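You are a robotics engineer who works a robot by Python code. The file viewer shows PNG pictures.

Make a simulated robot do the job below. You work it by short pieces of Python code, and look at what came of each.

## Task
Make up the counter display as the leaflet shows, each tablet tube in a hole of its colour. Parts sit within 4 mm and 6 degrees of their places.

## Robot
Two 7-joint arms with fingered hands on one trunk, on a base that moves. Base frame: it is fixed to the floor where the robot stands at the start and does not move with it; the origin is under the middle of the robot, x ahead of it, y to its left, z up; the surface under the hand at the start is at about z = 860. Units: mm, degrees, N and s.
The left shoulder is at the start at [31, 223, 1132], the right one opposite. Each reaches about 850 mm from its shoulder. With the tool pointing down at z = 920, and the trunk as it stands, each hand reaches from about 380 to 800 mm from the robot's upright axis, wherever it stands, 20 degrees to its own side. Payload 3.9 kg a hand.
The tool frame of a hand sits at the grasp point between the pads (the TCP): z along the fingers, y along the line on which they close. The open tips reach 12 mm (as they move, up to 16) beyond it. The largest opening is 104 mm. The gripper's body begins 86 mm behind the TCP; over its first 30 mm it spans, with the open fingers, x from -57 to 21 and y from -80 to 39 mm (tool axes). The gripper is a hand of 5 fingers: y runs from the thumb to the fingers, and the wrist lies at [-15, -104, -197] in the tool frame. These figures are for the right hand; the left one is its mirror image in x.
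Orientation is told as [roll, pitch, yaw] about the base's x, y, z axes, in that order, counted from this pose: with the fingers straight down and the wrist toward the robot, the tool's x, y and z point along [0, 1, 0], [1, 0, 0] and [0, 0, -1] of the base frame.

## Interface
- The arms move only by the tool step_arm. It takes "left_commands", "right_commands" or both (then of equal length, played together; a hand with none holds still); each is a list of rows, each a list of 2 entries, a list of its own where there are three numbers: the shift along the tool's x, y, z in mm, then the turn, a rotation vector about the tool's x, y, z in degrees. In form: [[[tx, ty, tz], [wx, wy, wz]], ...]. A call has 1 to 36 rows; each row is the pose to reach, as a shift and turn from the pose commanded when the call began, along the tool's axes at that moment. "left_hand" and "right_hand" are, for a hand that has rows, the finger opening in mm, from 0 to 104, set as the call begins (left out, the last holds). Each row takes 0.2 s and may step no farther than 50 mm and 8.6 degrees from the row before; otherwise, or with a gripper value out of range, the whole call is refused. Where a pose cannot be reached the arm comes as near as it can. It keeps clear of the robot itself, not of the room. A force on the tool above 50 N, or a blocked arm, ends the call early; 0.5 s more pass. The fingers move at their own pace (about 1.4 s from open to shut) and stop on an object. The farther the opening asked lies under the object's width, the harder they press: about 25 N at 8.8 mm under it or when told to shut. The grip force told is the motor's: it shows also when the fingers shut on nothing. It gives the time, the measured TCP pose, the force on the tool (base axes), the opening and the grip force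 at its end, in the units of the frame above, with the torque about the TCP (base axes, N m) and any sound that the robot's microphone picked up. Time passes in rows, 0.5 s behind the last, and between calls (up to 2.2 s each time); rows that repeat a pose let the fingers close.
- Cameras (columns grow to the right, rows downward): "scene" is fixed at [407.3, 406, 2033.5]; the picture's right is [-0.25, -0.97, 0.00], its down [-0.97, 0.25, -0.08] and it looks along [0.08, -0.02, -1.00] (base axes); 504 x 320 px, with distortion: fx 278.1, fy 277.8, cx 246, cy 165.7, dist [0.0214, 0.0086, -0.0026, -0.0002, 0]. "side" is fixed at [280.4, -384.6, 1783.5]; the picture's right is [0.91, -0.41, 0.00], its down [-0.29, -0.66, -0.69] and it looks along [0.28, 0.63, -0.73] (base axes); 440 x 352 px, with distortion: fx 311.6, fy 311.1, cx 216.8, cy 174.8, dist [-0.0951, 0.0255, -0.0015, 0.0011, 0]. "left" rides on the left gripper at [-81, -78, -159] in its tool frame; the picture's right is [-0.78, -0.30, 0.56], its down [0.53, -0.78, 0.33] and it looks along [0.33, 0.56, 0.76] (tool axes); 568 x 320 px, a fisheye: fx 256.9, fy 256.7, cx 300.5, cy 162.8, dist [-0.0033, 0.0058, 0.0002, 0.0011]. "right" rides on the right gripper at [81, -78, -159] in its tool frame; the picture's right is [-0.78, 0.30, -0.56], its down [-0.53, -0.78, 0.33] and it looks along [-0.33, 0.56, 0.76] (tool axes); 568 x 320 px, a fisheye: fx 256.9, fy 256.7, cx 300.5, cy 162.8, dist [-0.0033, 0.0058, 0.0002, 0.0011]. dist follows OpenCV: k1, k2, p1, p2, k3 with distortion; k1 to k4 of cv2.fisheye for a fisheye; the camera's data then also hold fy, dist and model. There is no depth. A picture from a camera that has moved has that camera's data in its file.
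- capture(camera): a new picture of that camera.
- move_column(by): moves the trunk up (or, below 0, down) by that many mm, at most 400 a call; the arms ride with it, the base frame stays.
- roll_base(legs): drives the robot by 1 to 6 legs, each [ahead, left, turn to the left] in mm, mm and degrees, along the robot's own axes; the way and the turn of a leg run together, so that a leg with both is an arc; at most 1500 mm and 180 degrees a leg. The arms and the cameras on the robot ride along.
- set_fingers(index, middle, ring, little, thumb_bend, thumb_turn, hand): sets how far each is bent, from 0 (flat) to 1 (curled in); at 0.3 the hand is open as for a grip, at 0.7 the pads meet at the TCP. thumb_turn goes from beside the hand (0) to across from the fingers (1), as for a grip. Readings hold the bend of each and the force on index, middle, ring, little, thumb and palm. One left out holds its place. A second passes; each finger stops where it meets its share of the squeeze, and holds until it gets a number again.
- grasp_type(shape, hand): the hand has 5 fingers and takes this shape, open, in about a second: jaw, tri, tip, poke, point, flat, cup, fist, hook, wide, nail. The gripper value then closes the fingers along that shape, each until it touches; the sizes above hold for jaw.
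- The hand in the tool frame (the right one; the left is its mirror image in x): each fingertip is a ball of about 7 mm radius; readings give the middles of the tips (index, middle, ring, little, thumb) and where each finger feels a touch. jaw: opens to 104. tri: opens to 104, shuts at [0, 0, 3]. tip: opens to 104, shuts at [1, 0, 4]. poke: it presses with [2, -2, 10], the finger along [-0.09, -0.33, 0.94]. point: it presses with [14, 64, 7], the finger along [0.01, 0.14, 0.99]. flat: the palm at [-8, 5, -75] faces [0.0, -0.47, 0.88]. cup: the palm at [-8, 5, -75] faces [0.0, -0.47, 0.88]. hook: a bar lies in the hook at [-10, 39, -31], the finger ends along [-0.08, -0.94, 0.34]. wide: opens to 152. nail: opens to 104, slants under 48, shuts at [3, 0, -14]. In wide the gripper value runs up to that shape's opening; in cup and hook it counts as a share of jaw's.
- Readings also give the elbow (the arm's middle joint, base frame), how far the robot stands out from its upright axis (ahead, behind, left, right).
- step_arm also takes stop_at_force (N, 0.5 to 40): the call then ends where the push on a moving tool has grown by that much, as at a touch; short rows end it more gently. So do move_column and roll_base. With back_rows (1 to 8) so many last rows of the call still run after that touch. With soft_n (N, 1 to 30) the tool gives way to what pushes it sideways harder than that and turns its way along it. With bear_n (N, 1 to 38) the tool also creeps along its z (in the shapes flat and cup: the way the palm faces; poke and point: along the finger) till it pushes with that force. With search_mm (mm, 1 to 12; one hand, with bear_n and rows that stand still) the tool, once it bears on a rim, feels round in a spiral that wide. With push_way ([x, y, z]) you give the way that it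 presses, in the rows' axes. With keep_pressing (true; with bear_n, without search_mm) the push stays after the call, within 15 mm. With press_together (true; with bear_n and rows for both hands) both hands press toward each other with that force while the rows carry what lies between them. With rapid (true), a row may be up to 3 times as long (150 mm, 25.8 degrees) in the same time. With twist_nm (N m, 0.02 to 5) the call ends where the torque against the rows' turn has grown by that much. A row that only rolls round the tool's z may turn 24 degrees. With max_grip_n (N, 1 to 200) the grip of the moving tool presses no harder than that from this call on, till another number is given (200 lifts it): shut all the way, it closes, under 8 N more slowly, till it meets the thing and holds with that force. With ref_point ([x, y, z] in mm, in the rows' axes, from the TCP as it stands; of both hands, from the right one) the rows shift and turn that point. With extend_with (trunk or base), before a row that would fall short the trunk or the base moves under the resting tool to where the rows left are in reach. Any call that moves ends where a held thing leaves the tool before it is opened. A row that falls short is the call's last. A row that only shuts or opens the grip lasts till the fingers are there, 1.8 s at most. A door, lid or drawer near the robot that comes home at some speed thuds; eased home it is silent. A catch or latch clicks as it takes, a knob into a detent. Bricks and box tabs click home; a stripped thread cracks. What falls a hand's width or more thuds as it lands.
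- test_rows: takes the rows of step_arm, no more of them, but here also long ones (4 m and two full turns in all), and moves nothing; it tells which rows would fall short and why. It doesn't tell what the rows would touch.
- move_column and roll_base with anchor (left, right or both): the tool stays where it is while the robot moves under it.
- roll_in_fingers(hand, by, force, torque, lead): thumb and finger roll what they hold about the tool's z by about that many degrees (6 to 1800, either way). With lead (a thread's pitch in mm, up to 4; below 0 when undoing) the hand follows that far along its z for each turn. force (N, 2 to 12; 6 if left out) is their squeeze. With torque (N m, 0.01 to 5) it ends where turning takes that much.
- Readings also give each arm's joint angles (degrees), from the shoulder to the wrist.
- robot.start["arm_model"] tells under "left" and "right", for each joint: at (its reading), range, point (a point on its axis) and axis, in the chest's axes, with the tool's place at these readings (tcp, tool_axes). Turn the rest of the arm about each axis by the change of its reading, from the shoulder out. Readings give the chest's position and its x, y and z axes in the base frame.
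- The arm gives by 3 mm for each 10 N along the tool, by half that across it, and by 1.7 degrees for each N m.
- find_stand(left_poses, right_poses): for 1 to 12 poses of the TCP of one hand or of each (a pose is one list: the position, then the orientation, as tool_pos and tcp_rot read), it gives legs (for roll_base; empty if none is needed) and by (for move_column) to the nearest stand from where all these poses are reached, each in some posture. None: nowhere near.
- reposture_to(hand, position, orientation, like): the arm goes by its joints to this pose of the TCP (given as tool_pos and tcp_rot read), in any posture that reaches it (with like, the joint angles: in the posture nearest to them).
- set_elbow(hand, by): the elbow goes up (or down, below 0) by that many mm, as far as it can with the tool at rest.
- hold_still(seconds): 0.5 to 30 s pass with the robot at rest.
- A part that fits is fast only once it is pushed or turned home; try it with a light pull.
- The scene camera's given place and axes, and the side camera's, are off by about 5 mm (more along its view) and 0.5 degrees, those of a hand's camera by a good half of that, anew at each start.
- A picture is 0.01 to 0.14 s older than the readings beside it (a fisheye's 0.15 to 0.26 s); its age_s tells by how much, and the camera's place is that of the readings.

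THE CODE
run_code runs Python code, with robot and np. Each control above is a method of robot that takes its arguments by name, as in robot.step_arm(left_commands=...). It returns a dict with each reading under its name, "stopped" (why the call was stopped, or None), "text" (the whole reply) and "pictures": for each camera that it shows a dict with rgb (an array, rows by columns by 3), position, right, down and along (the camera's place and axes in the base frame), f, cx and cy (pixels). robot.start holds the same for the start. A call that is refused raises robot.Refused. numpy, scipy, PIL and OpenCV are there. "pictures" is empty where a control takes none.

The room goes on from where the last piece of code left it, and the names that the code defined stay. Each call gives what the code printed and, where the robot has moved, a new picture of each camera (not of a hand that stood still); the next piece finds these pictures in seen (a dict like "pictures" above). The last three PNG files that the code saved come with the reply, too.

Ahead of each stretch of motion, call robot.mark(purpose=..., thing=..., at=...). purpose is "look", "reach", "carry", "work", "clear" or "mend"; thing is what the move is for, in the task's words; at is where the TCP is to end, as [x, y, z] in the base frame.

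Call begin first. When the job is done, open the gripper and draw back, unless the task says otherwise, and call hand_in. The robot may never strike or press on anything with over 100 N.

Request:
begin()

```text
The code runs in /workdir/runs/start0.
time: 0.0
left_tool_pos: [430.0, 451.8, 1156.9]
left_tcp_rot: [-0.1, 0.1, 0.0]
left_wrist_force: [0.7, 0.2, -0.2]
left_ft_torque: [0.02, 0.04, 0.02]
left_width: 103.7
left_finger_force: 0.1
left_shape: jaw
left_bend: [0.3, 0.3, 0.3, 0.3, 0.3, 0.97]
left_finger forces: [0.0, 0.1, 0.0, 0.1, 0.0, 0.0]
left_fingertips: [[-5.6, 58.7, 3.5], [11.4, 58.4, 3.8], [27.6, 60.2, 0.3], [43.2, 56.7, -18.4], [0.3, -59.7, 2.1]]
left_joint angles: [75.5, 67.8, -18.3, 98.7, 73.6, -109.9, 15.8]
left_elbow: [161.4, 522.6, 1106.1]
right_tool_pos: [296.9, 57.0, 1199.6]
right_tcp_rot: [0.0, 0.0, 0.0]
right_wrist_force: [0.7, -0.4, 0.0]
right_ft_torque: [0.0, -0.02, 0.0]
right_width: 103.5
right_finger_force: 0.0
right_shape: jaw
right_bend: [0.3, 0.3, 0.3, 0.3, 0.3, 0.97]
right_finger forces: [0.1, 0.0, 0.1, 0.0, 0.1, 0.0]
right_fingertips: [[6.0, 58.0, 2.2], [-11.3, 58.9, 4.3], [-27.6, 59.3, 0.2], [-42.7, 57.0, -18.9], [-0.9, -58.7, 1.9]]
right_joint angles: [151.7, 10.7, -88.9, 107.4, -69.3, 88.6, -83.3]
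right_elbow: [204.4, -266.5, 1406.4]
trunk travel left (down, up): [-250.0, 141.0]
robot x, y, heading: [1.1, -1.8, 0.0]
stands out: [506.0, 394.0, 597.0, 315.0]
chest position: [-8.9, 2.9, 1134.9]
chest axes: [[0.9973, -0.0002, -0.0734], [0.0, 1.0, -0.0022], [0.0734, 0.0022, 0.9973]]
at 0 s; pictures: scene, right, left, side
```

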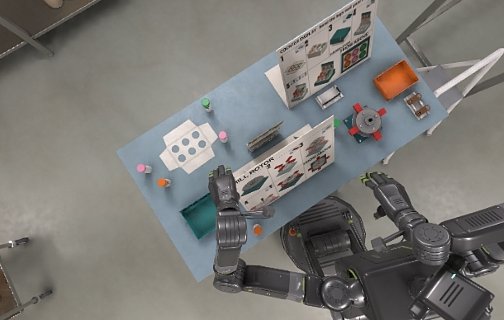

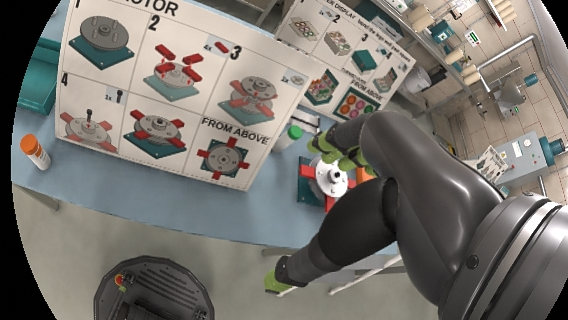

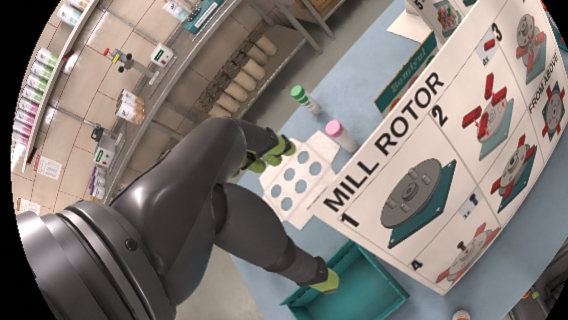

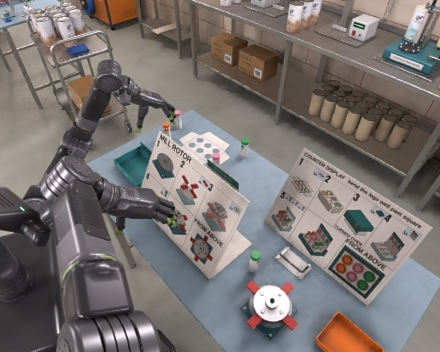

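```python
from PIL import Image
import cv2, os
print(robot.start.keys())
P=robot.start['pictures']
for k,v in P.items():
    print(k,{a:(b if a!='rgb' else b.shape) for a,b in v.items()})
def up(img,box=None,s=4,name='a.png'):
    if isinstance(img,dict): img=img['rgb']
    if box: img=img[box[1]:box[3],box[0]:box[2]]
    im=cv2.resize(img,None,fx=s,fy=s,interpolation=cv2.INTER_CUBIC)
    Image.fromarray(im).save(name)
up(P['side'],(255,135,440,320),7,'a.png')
up(P['scene'],(110,0,450,290),4,'b.png')
up(P['right'],(260,0,430,140),8,'c.png')
print(os.getcwd(), os.listdir('.'))
```

```text
dict_keys(['stopped', 'text', 'time', 'left_tool_pos', 'left_tcp_rot', 'left_wrist_force', 'left_ft_torque', 'left_width', 'left_finger_force', 'left_shape', 'left_bend', 'left_finger forces', 'left_fingertips', 'left_joint angles', 'left_elbow', 'right_tool_pos', 'right_tcp_rot', 'right_wrist_force', 'right_ft_torque', 'right_width', 'right_finger_force', 'right_shape', 'right_bend', 'right_finger forces', 'right_fingertips', 'right_joint angles', 'right_elbow', 'trunk travel left (down, up)', 'robot x, y, heading', 'stands out', 'chest position', 'chest axes', 'pictures', 'arm_model'])
scene {'position': array([ 407.3,  406. , 2033.5]), 'right': array([-0.2489, -0.9685,  0.    ]), 'down': array([-0.9651,  0.248 , -0.084 ]), 'along': array([ 0.0813, -0.0209, -0.9965]), 'f': 278.1, 'cx': 246.0, 'cy': 165.7, 'fy': 277.8, 'dist': array([ 0.0214,  0.0086, -0.0026, -0.0002,  0.    ]), 'model': 'radial', 'age_s': 0.029, 'rgb': (320, 504, 3)}
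right {'position': array([ 218.5,  137.2, 1357.4]), 'right': array([ 0.2955, -0.7752,  0.5584]), 'down': array([-0.7772, -0.535 , -0.3315]), 'along': array([ 0.5557, -0.3359, -0.7605]), 'f': 256.9, 'cx': 300.5, 'cy': 162.8, 'fy': 256.7, 'dist': array([-0.0033,  0.0058,  0.0002,  0.0011]), 'model': 'fisheye', 'age_s': 0.257, 'rgb': (320, 568, 3)}
left {'position': array([ 352. ,  372.4, 1316.3]), 'right': array([-0.2967, -0.7759, -0.5567]), 'down': array([-0.776 ,  0.5356, -0.333 ]), 'along': array([ 0.5565,  0.3331, -0.7611]), 'f': 256.9, 'cx': 300.5, 'cy': 162.8, 'fy': 256.7, 'dist': array([-0.0033,  0.0058,  0.0002,  0.0011]), 'model': 'fisheye', 'age_s': 0.225, 'rgb': (320, 568, 3)}
side {'position': array([ 280.4, -384.6, 1783.5]), 'right': array([ 0.9141, -0.4055,  0.    ]), 'down': array([-0.2944, -0.6638, -0.6875]), 'along': array([ 0.2788,  0.6285, -0.7262]), 'f': 311.6, 'cx': 216.8, 'cy': 174.8, 'fy': 311.1, 'dist': array([-0.0951,  0.0255, -0.0015,  0.0011,  0.    ]), 'model': 'radial', 'age_s': 0.047, 'rgb': (352, 440, 3)}
/workdir/runs/start0 ['now.json', '.link', '.new', 'a.png', '.mark', 'c.png', '.shown', 'printed.txt', 'pics', 'b.png']
at 0 s; pictures: a.png, b.png, c.png
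```

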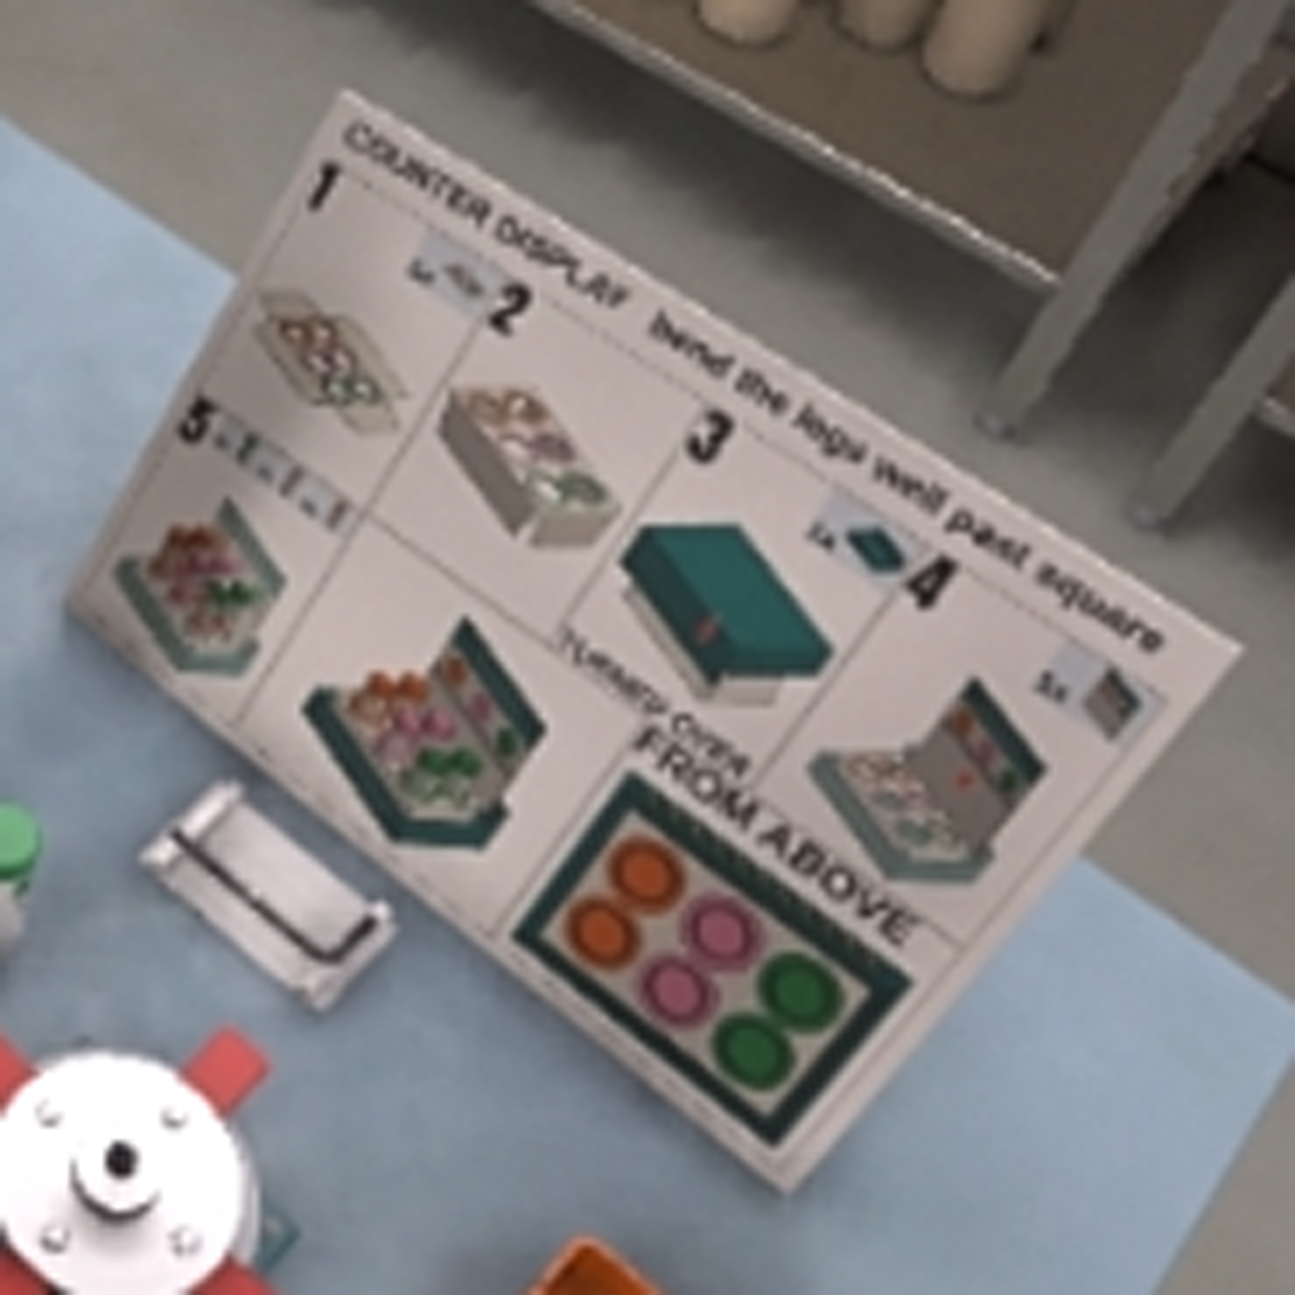

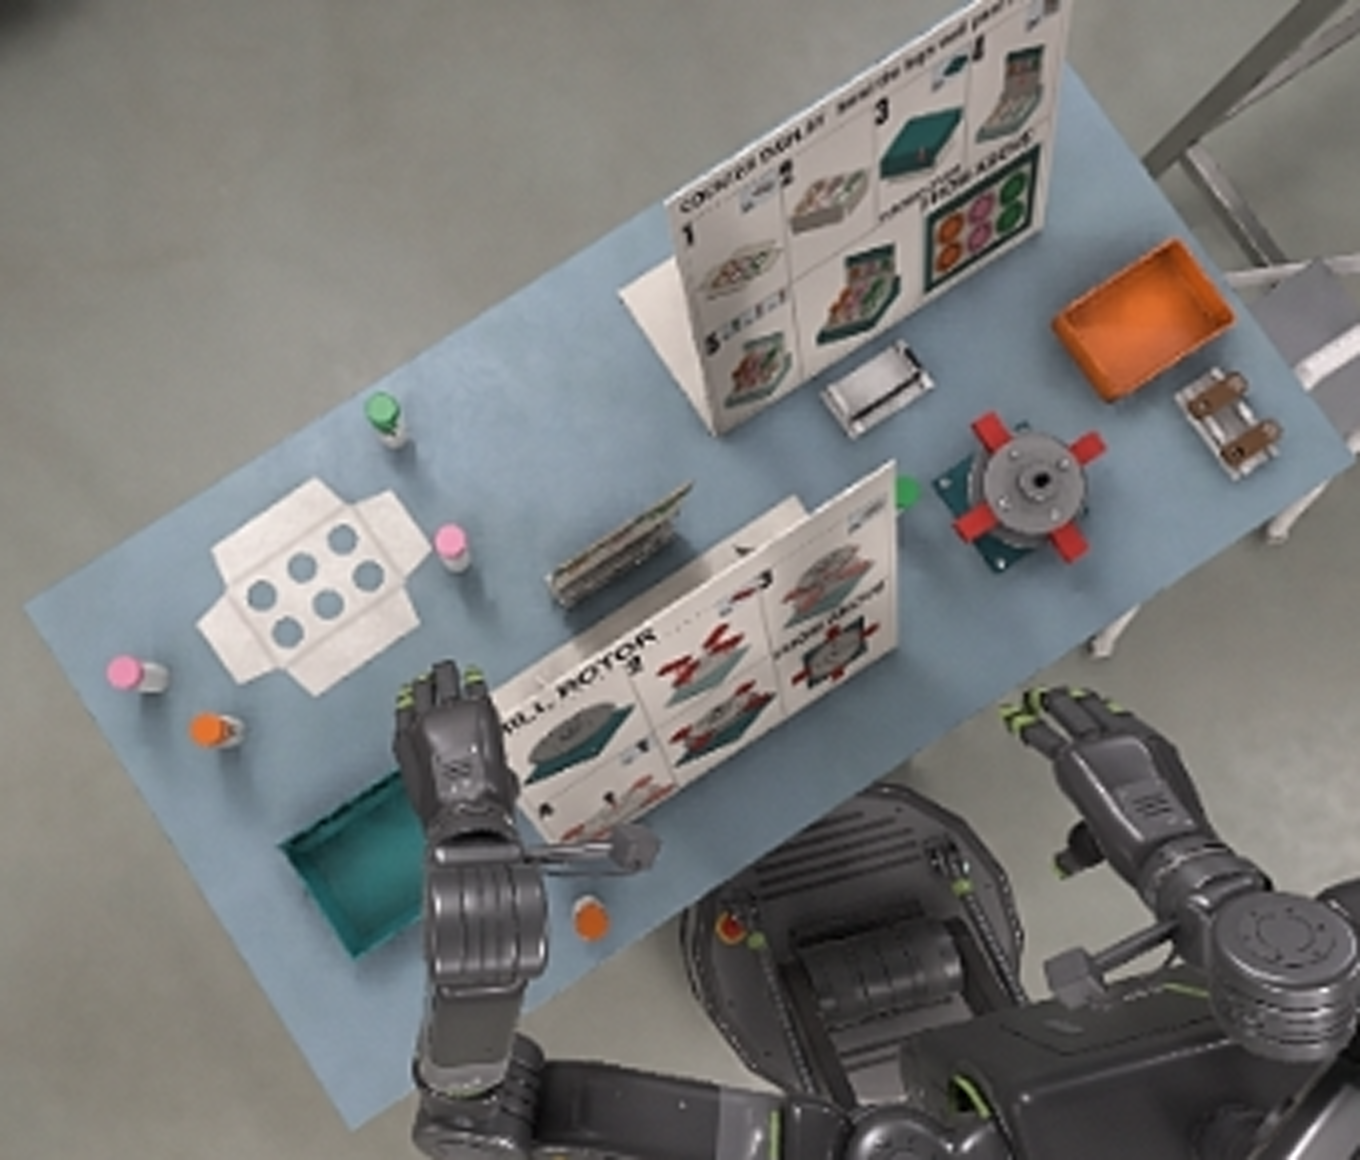

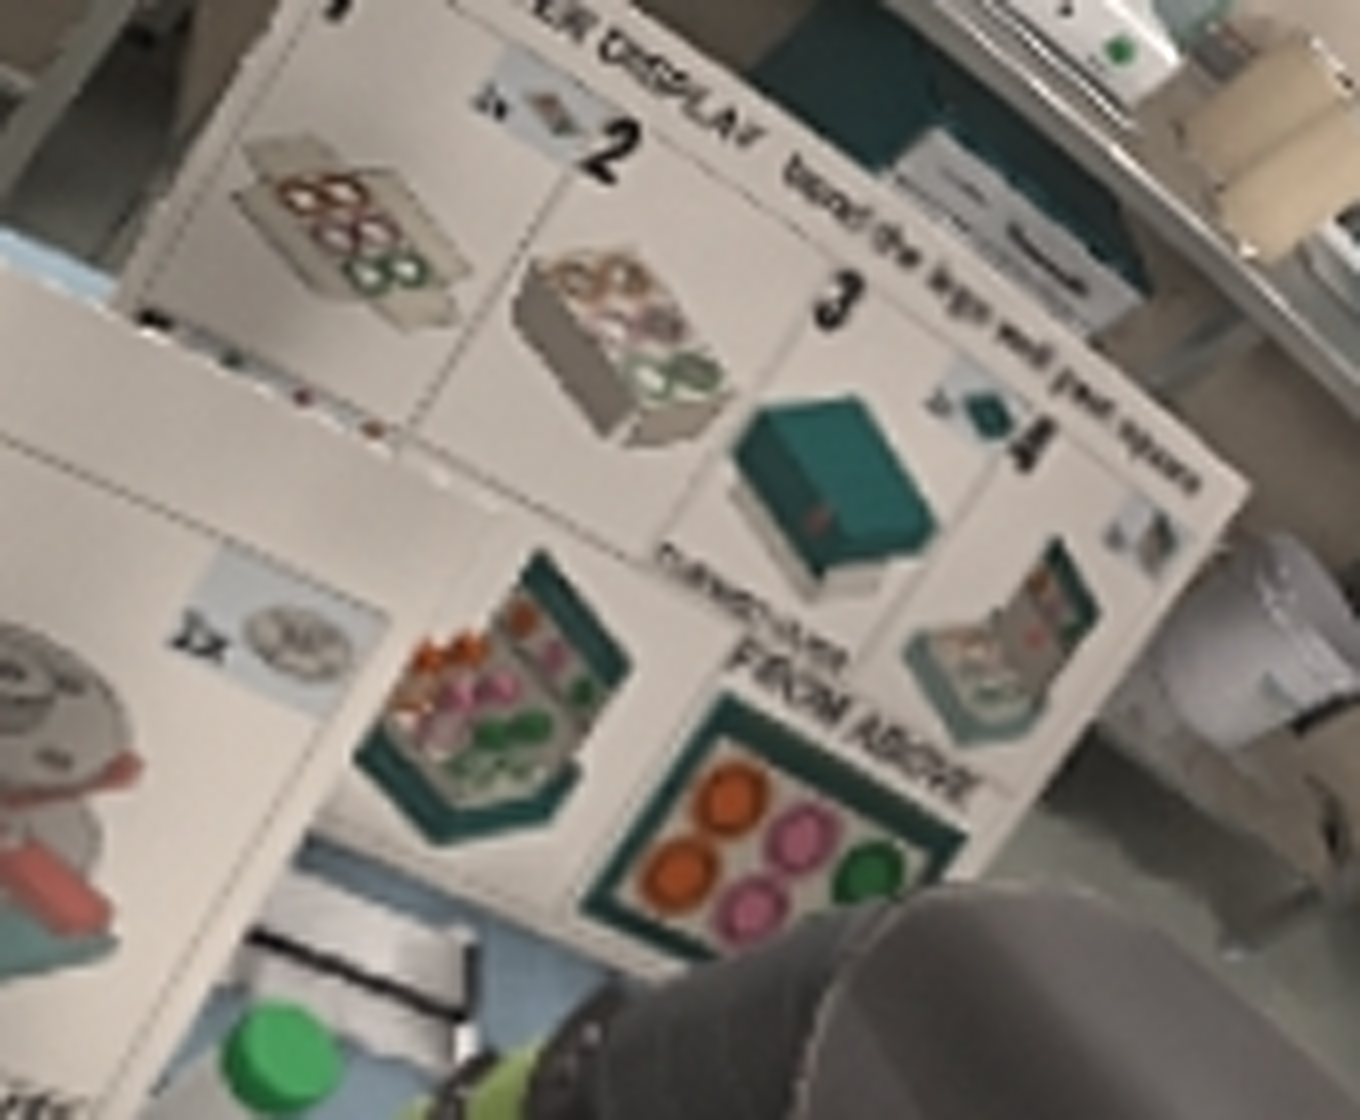

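```python
import numpy as np, cv2
from PIL import Image
from scipy.spatial.transform import Rotation as Rot
def camR(c): return np.array([c['right'],c['down'],c['along']])
def camK(c): return np.array([[c['f'],0,c['cx']],[0,c.get('fy',c['f']),c['cy']],[0,0,1.]])
def proj(c,X):
    X=np.atleast_2d(np.array(X,float)); Y=(X-c['position'])@camR(c).T
    if c['model']=='fisheye':
        r=np.hypot(Y[:,0],Y[:,1]); th=np.arctan2(r,Y[:,2]); k=c['dist']
        td=th*(1+k[0]*th**2+k[1]*th**4+k[2]*th**6+k[3]*th**8)
        s=td/np.maximum(r,1e-9); x=Y[:,0]*s;y=Y[:,1]*s
    else:
        x=Y[:,0]/Y[:,2];y=Y[:,1]/Y[:,2];k=c['dist'];r2=x*x+y*y
        d=1+k[0]*r2+k[1]*r2**2+k[4]*r2**3
        x,y=x*d+2*k[2]*x*y+k[3]*(r2+2*x*x), y*d+k[2]*(r2+2*y*y)+2*k[3]*x*y
    return np.stack([c['f']*x+c['cx'],c['fy']*y+c['cy']],1)
def ray(c,uv):
    uv=np.atleast_2d(np.array(uv,float))
    if c['model']=='fisheye':
        x=(uv[:,0]-c['cx'])/c['f'];y=(uv[:,1]-c['cy'])/c['fy'];td=np.hypot(x,y);th=td.copy();k=c['dist']
        for i in range(20): th=td/(1+k[0]*th**2+k[1]*th**4+k[2]*th**6+k[3]*th**8)
        s=np.sin(th)/np.maximum(td,1e-9); d=np.stack([x*s,y*s,np.cos(th)],1)
    else:
        p=cv2.undistortPointsIter(uv.reshape(-1,1,2),camK(c),np.array(c['dist']),None,None,(3,50,1e-9)).reshape(-1,2)
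        d=np.c_[p,np.ones(len(p))]
    d=d@camR(c); return d/np.linalg.norm(d,axis=1,keepdims=True)
def onz(c,uv,z):
    d=ray(c,uv); t=(z-c['position'][2])/d[:,2]; return c['position']+d*t[:,None]
def tri(obs):
    A=np.zeros((3,3));b=np.zeros(3);L=[]
    for c,uv in obs:
        d=ray(c,uv)[0];M=np.eye(3)-np.outer(d,d);A+=M;b+=M@c['position'];L.append((M,c['position']))
    X=np.linalg.solve(A,b); return X,[round(float(np.linalg.norm(M@(X-p))),1) for M,p in L]
def avg(cam,n=8):
    cs=[robot.capture(camera=cam) for i in range(n)]
    cs=[c['pictures'][cam] if 'pictures' in c else c for c in cs]
    o=dict(cs[-1]); o['rgb']=np.clip(np.mean([c['rgb'].astype(float) for c in cs],0),0,255).round().astype(np.uint8); return o
def plane(c,o,ex,ey,w,h,s=2):
    # image of the plane with top-left o; ex right, ey down
    u,v=np.meshgrid(np.arange(int(w*s))/s,np.arange(int(h*s))/s)
    X=np.array(o,float)+u.reshape(-1,1)*np.array(ex,float)+v.reshape(-1,1)*np.array(ey,float)
    p=proj(c,X).astype(np.float32)
    return cv2.remap(c['rgb'],p[:,0].reshape(u.shape),p[:,1].reshape(u.shape),cv2.INTER_CUBIC)
def save(im,n): Image.fromarray(im).save(n)
A0={k:avg(k,10) for k in ['scene','side','left','right']}
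print({k:A0[k]['age_s'] for k in A0})
sc,sd=A0['scene'],A0['side']
def b2s(x,y): return ((x+.5)/4-.5+110,(y+.5)/4-.5)
def a2s(x,y): return ((x+.5)/7-.5+255,(y+.5)/7-.5+135)
TL=tri([(sc,b2s(665,201)),(sd,a2s(343,90))]);BL=tri([(sc,b2s(716,435)),(sd,a2s(66,603))]);BR=tri([(sc,b2s(1041,232)),(sd,a2s(787,1193))])
print(TL,BL,BR)
ex=BR[0]-BL[0];W=np.linalg.norm(ex);ex/=W;ey=BL[0]-TL[0];H=np.linalg.norm(ey);ey/=H
print(W,H)
save(plane(sd,TL[0]-10*ex-10*ey,ex,ey,W+20,H+20,3.5),'a.png')
save(plane(A0['right'],TL[0]-10*ex-10*ey,ex,ey,W+20,H+20,3.5),'b.png')
save(plane(sc,TL[0]-10*ex-10*ey,ex,ey,W+20,H+20,3.5),'c.png')
```

```text
{'scene': 0.029, 'side': 0.047, 'left': 0.225, 'right': 0.257}
(array([ 840.91195998,  189.42845719, 1117.43728824]), [1.0, 1.0]) (array([699.20173127, 140.86430751, 854.54714718]), [0.9, 0.9]) (array([ 828.64109224, -260.07148377,  853.83509145]), [2.5, 2.5])
421.31290500359853 302.5747706296383
at 0 s; pictures: a.png, b.png, c.png
```

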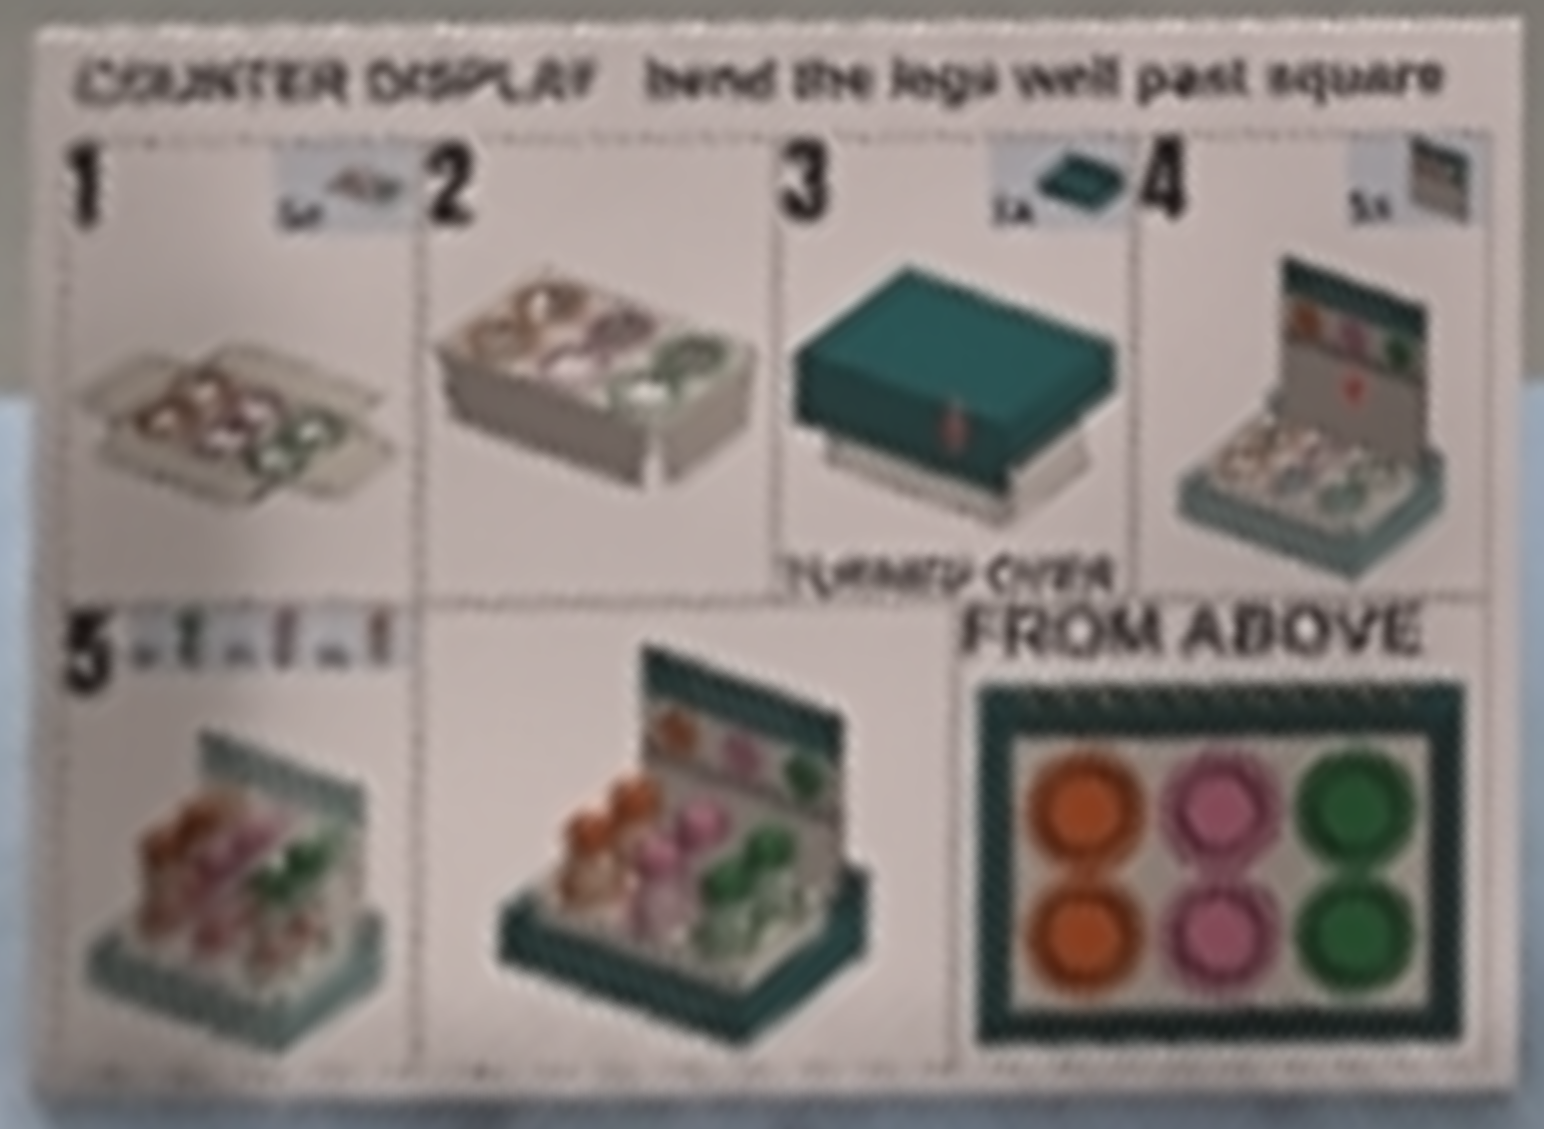

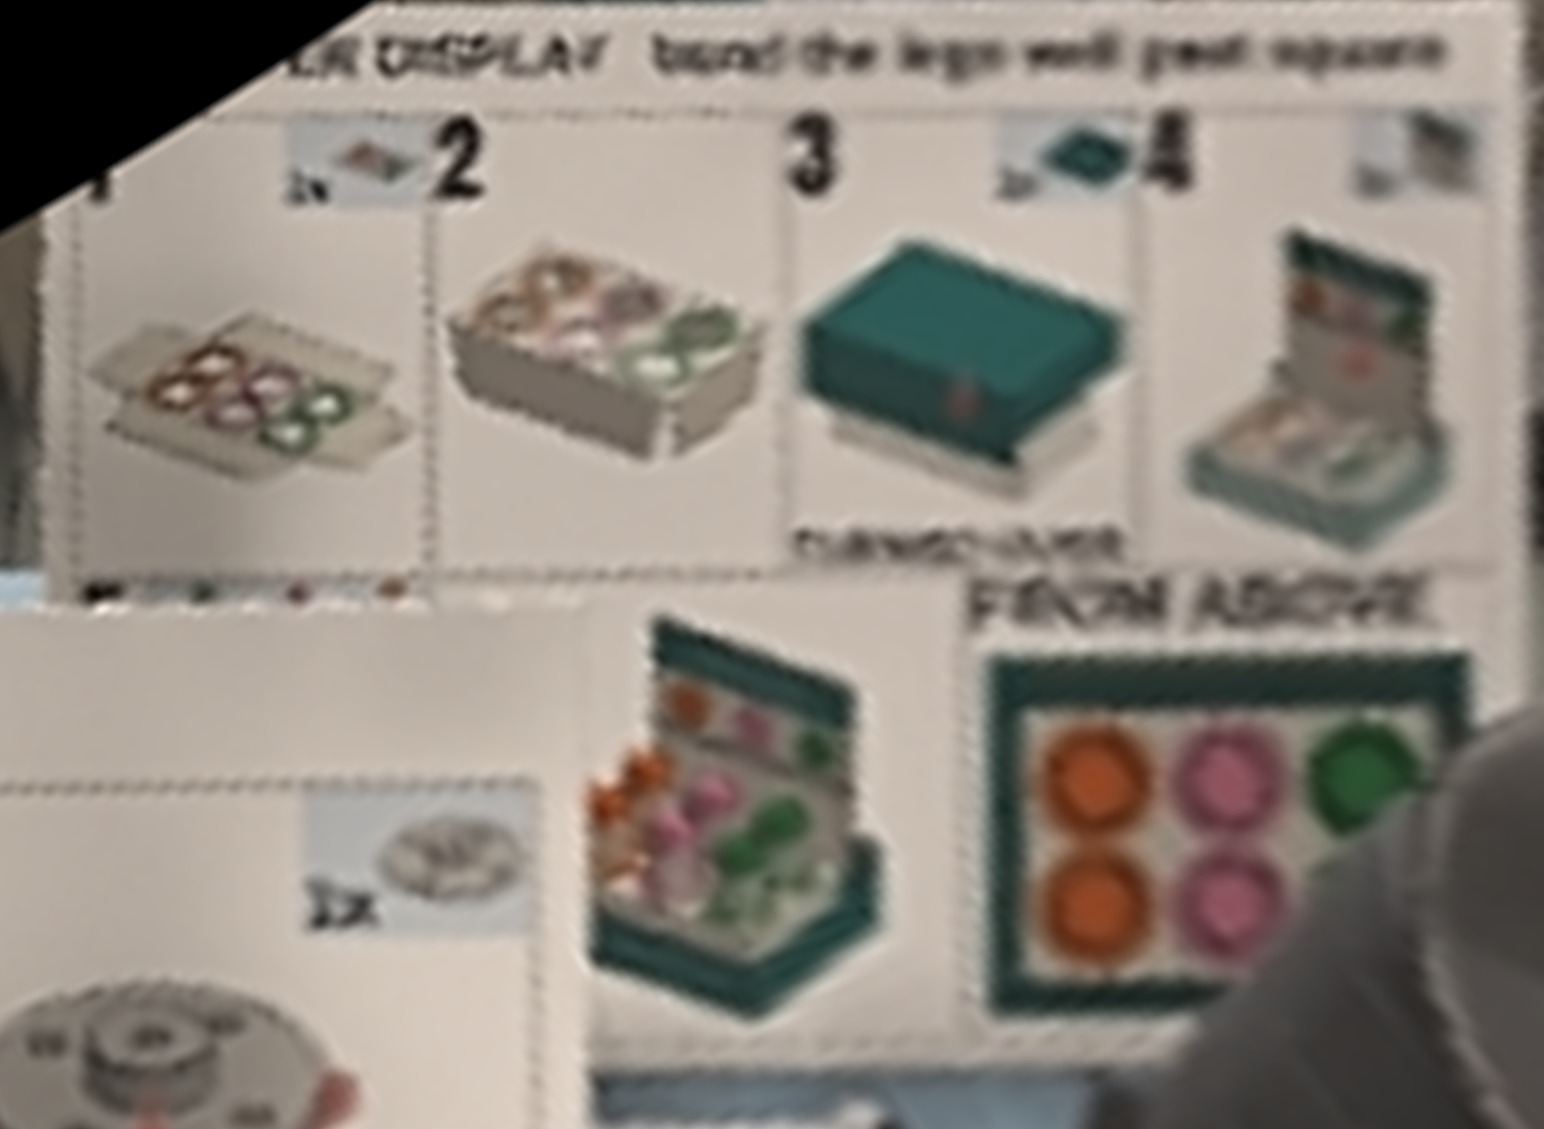

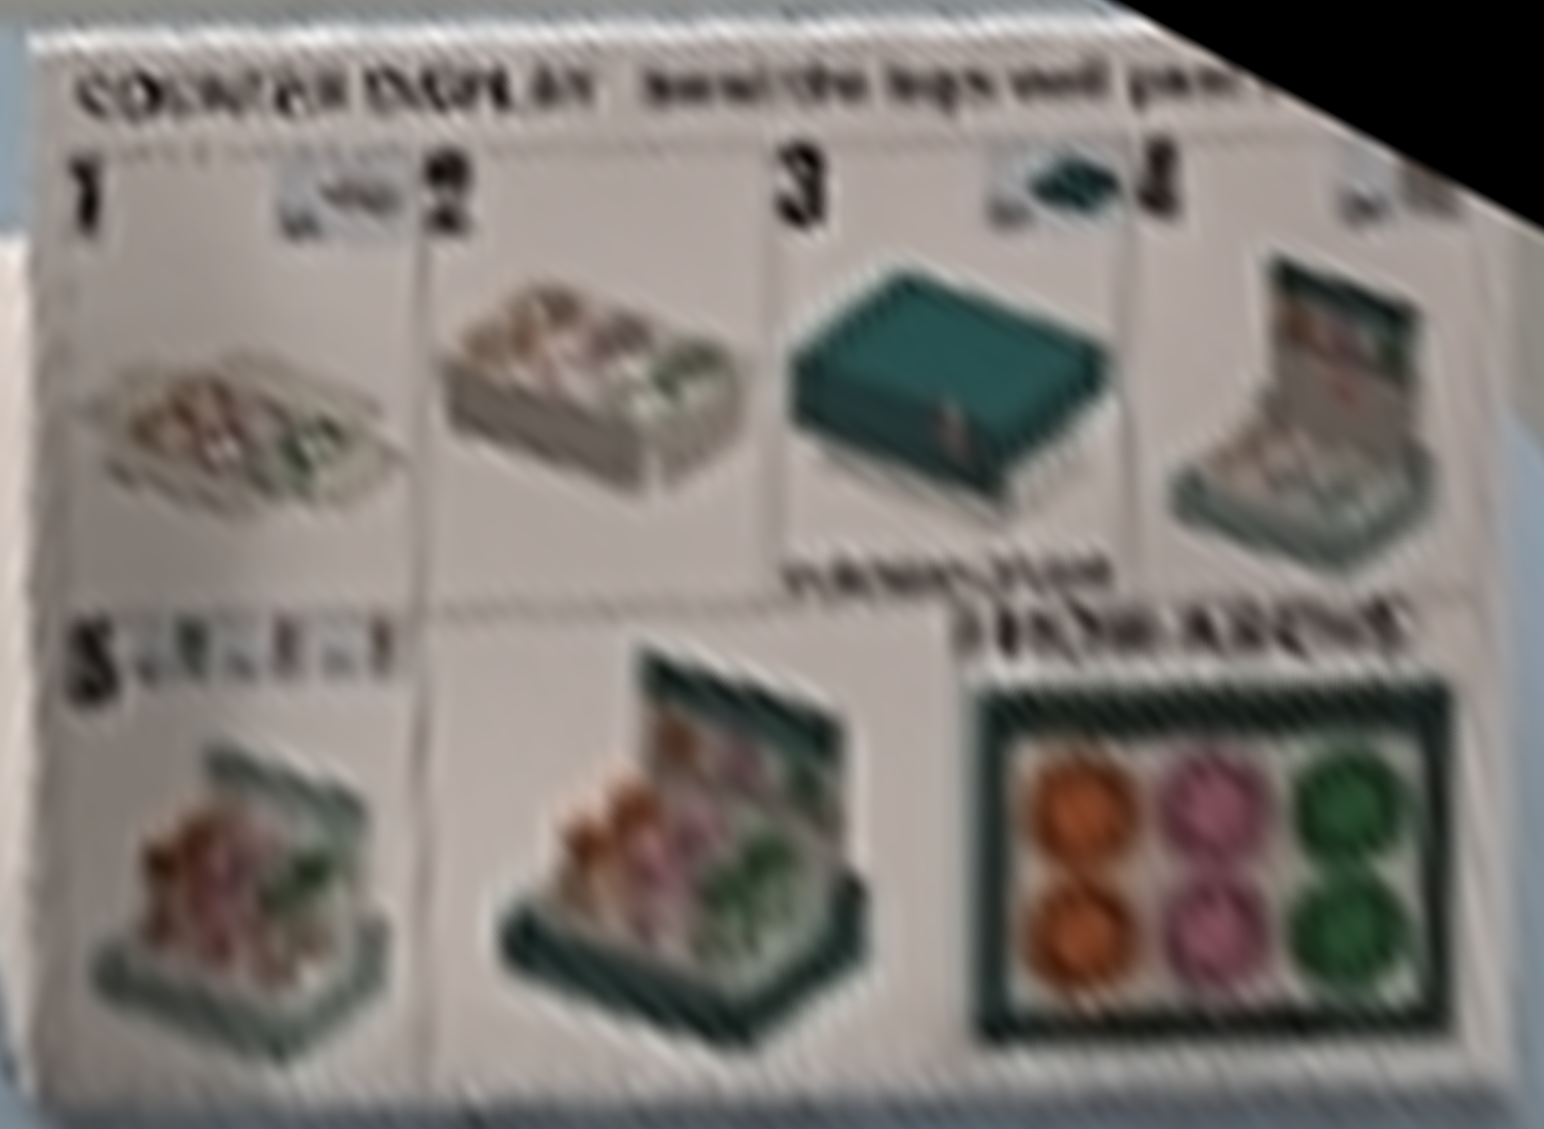

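```python
# table corners
for p in [(24,606),(355,1132),(1353,460)]:
    print(onz(sc,b2s(*p),860))
def top(c,z,x0,x1,y0,y1,s=2,grid=50):
    im=plane(c,[x1,y1,z],[0,-1,0],[-1,0,0],y1-y0,x1-x0,s).copy()
    if grid:
        for x in range(int(np.ceil(x0/grid))*grid,int(x1)+1,grid):
            v=int((x1-x)*s); cv2.line(im,(0,v),(12,v),(255,255,0),1); cv2.putText(im,str(x),(14,v+4),0,.4,(255,255,0),1)
            for y in range(int(np.ceil(y0/grid))*grid,int(y1)+1,grid):
                cv2.circle(im,(int((y1-y)*s),v),1,(255,0,0),-1)
        for y in range(int(np.ceil(y0/grid))*grid,int(y1)+1,grid):
            u=int((y1-y)*s); cv2.line(im,(u,0),(u,12),(255,255,0),1); cv2.putText(im,str(y),(u-12,24),0,.4,(255,255,0),1)
    return im
save(top(sc,860,100,1100,-500,1000,1.1,100),'a.png')
up(A0['left'],(240,0,568,320),4,'b.png')
up(A0['side'],(90,90,290,290),7,'c.png')
```

```text
[[699.60028537 900.13564772 860.        ]]
[[ 86.74893128 688.87235411 860.        ]]
[[ 499.0559348 -500.7903556  860.       ]]
at 0 s; pictures: a.png, b.png, c.png
```

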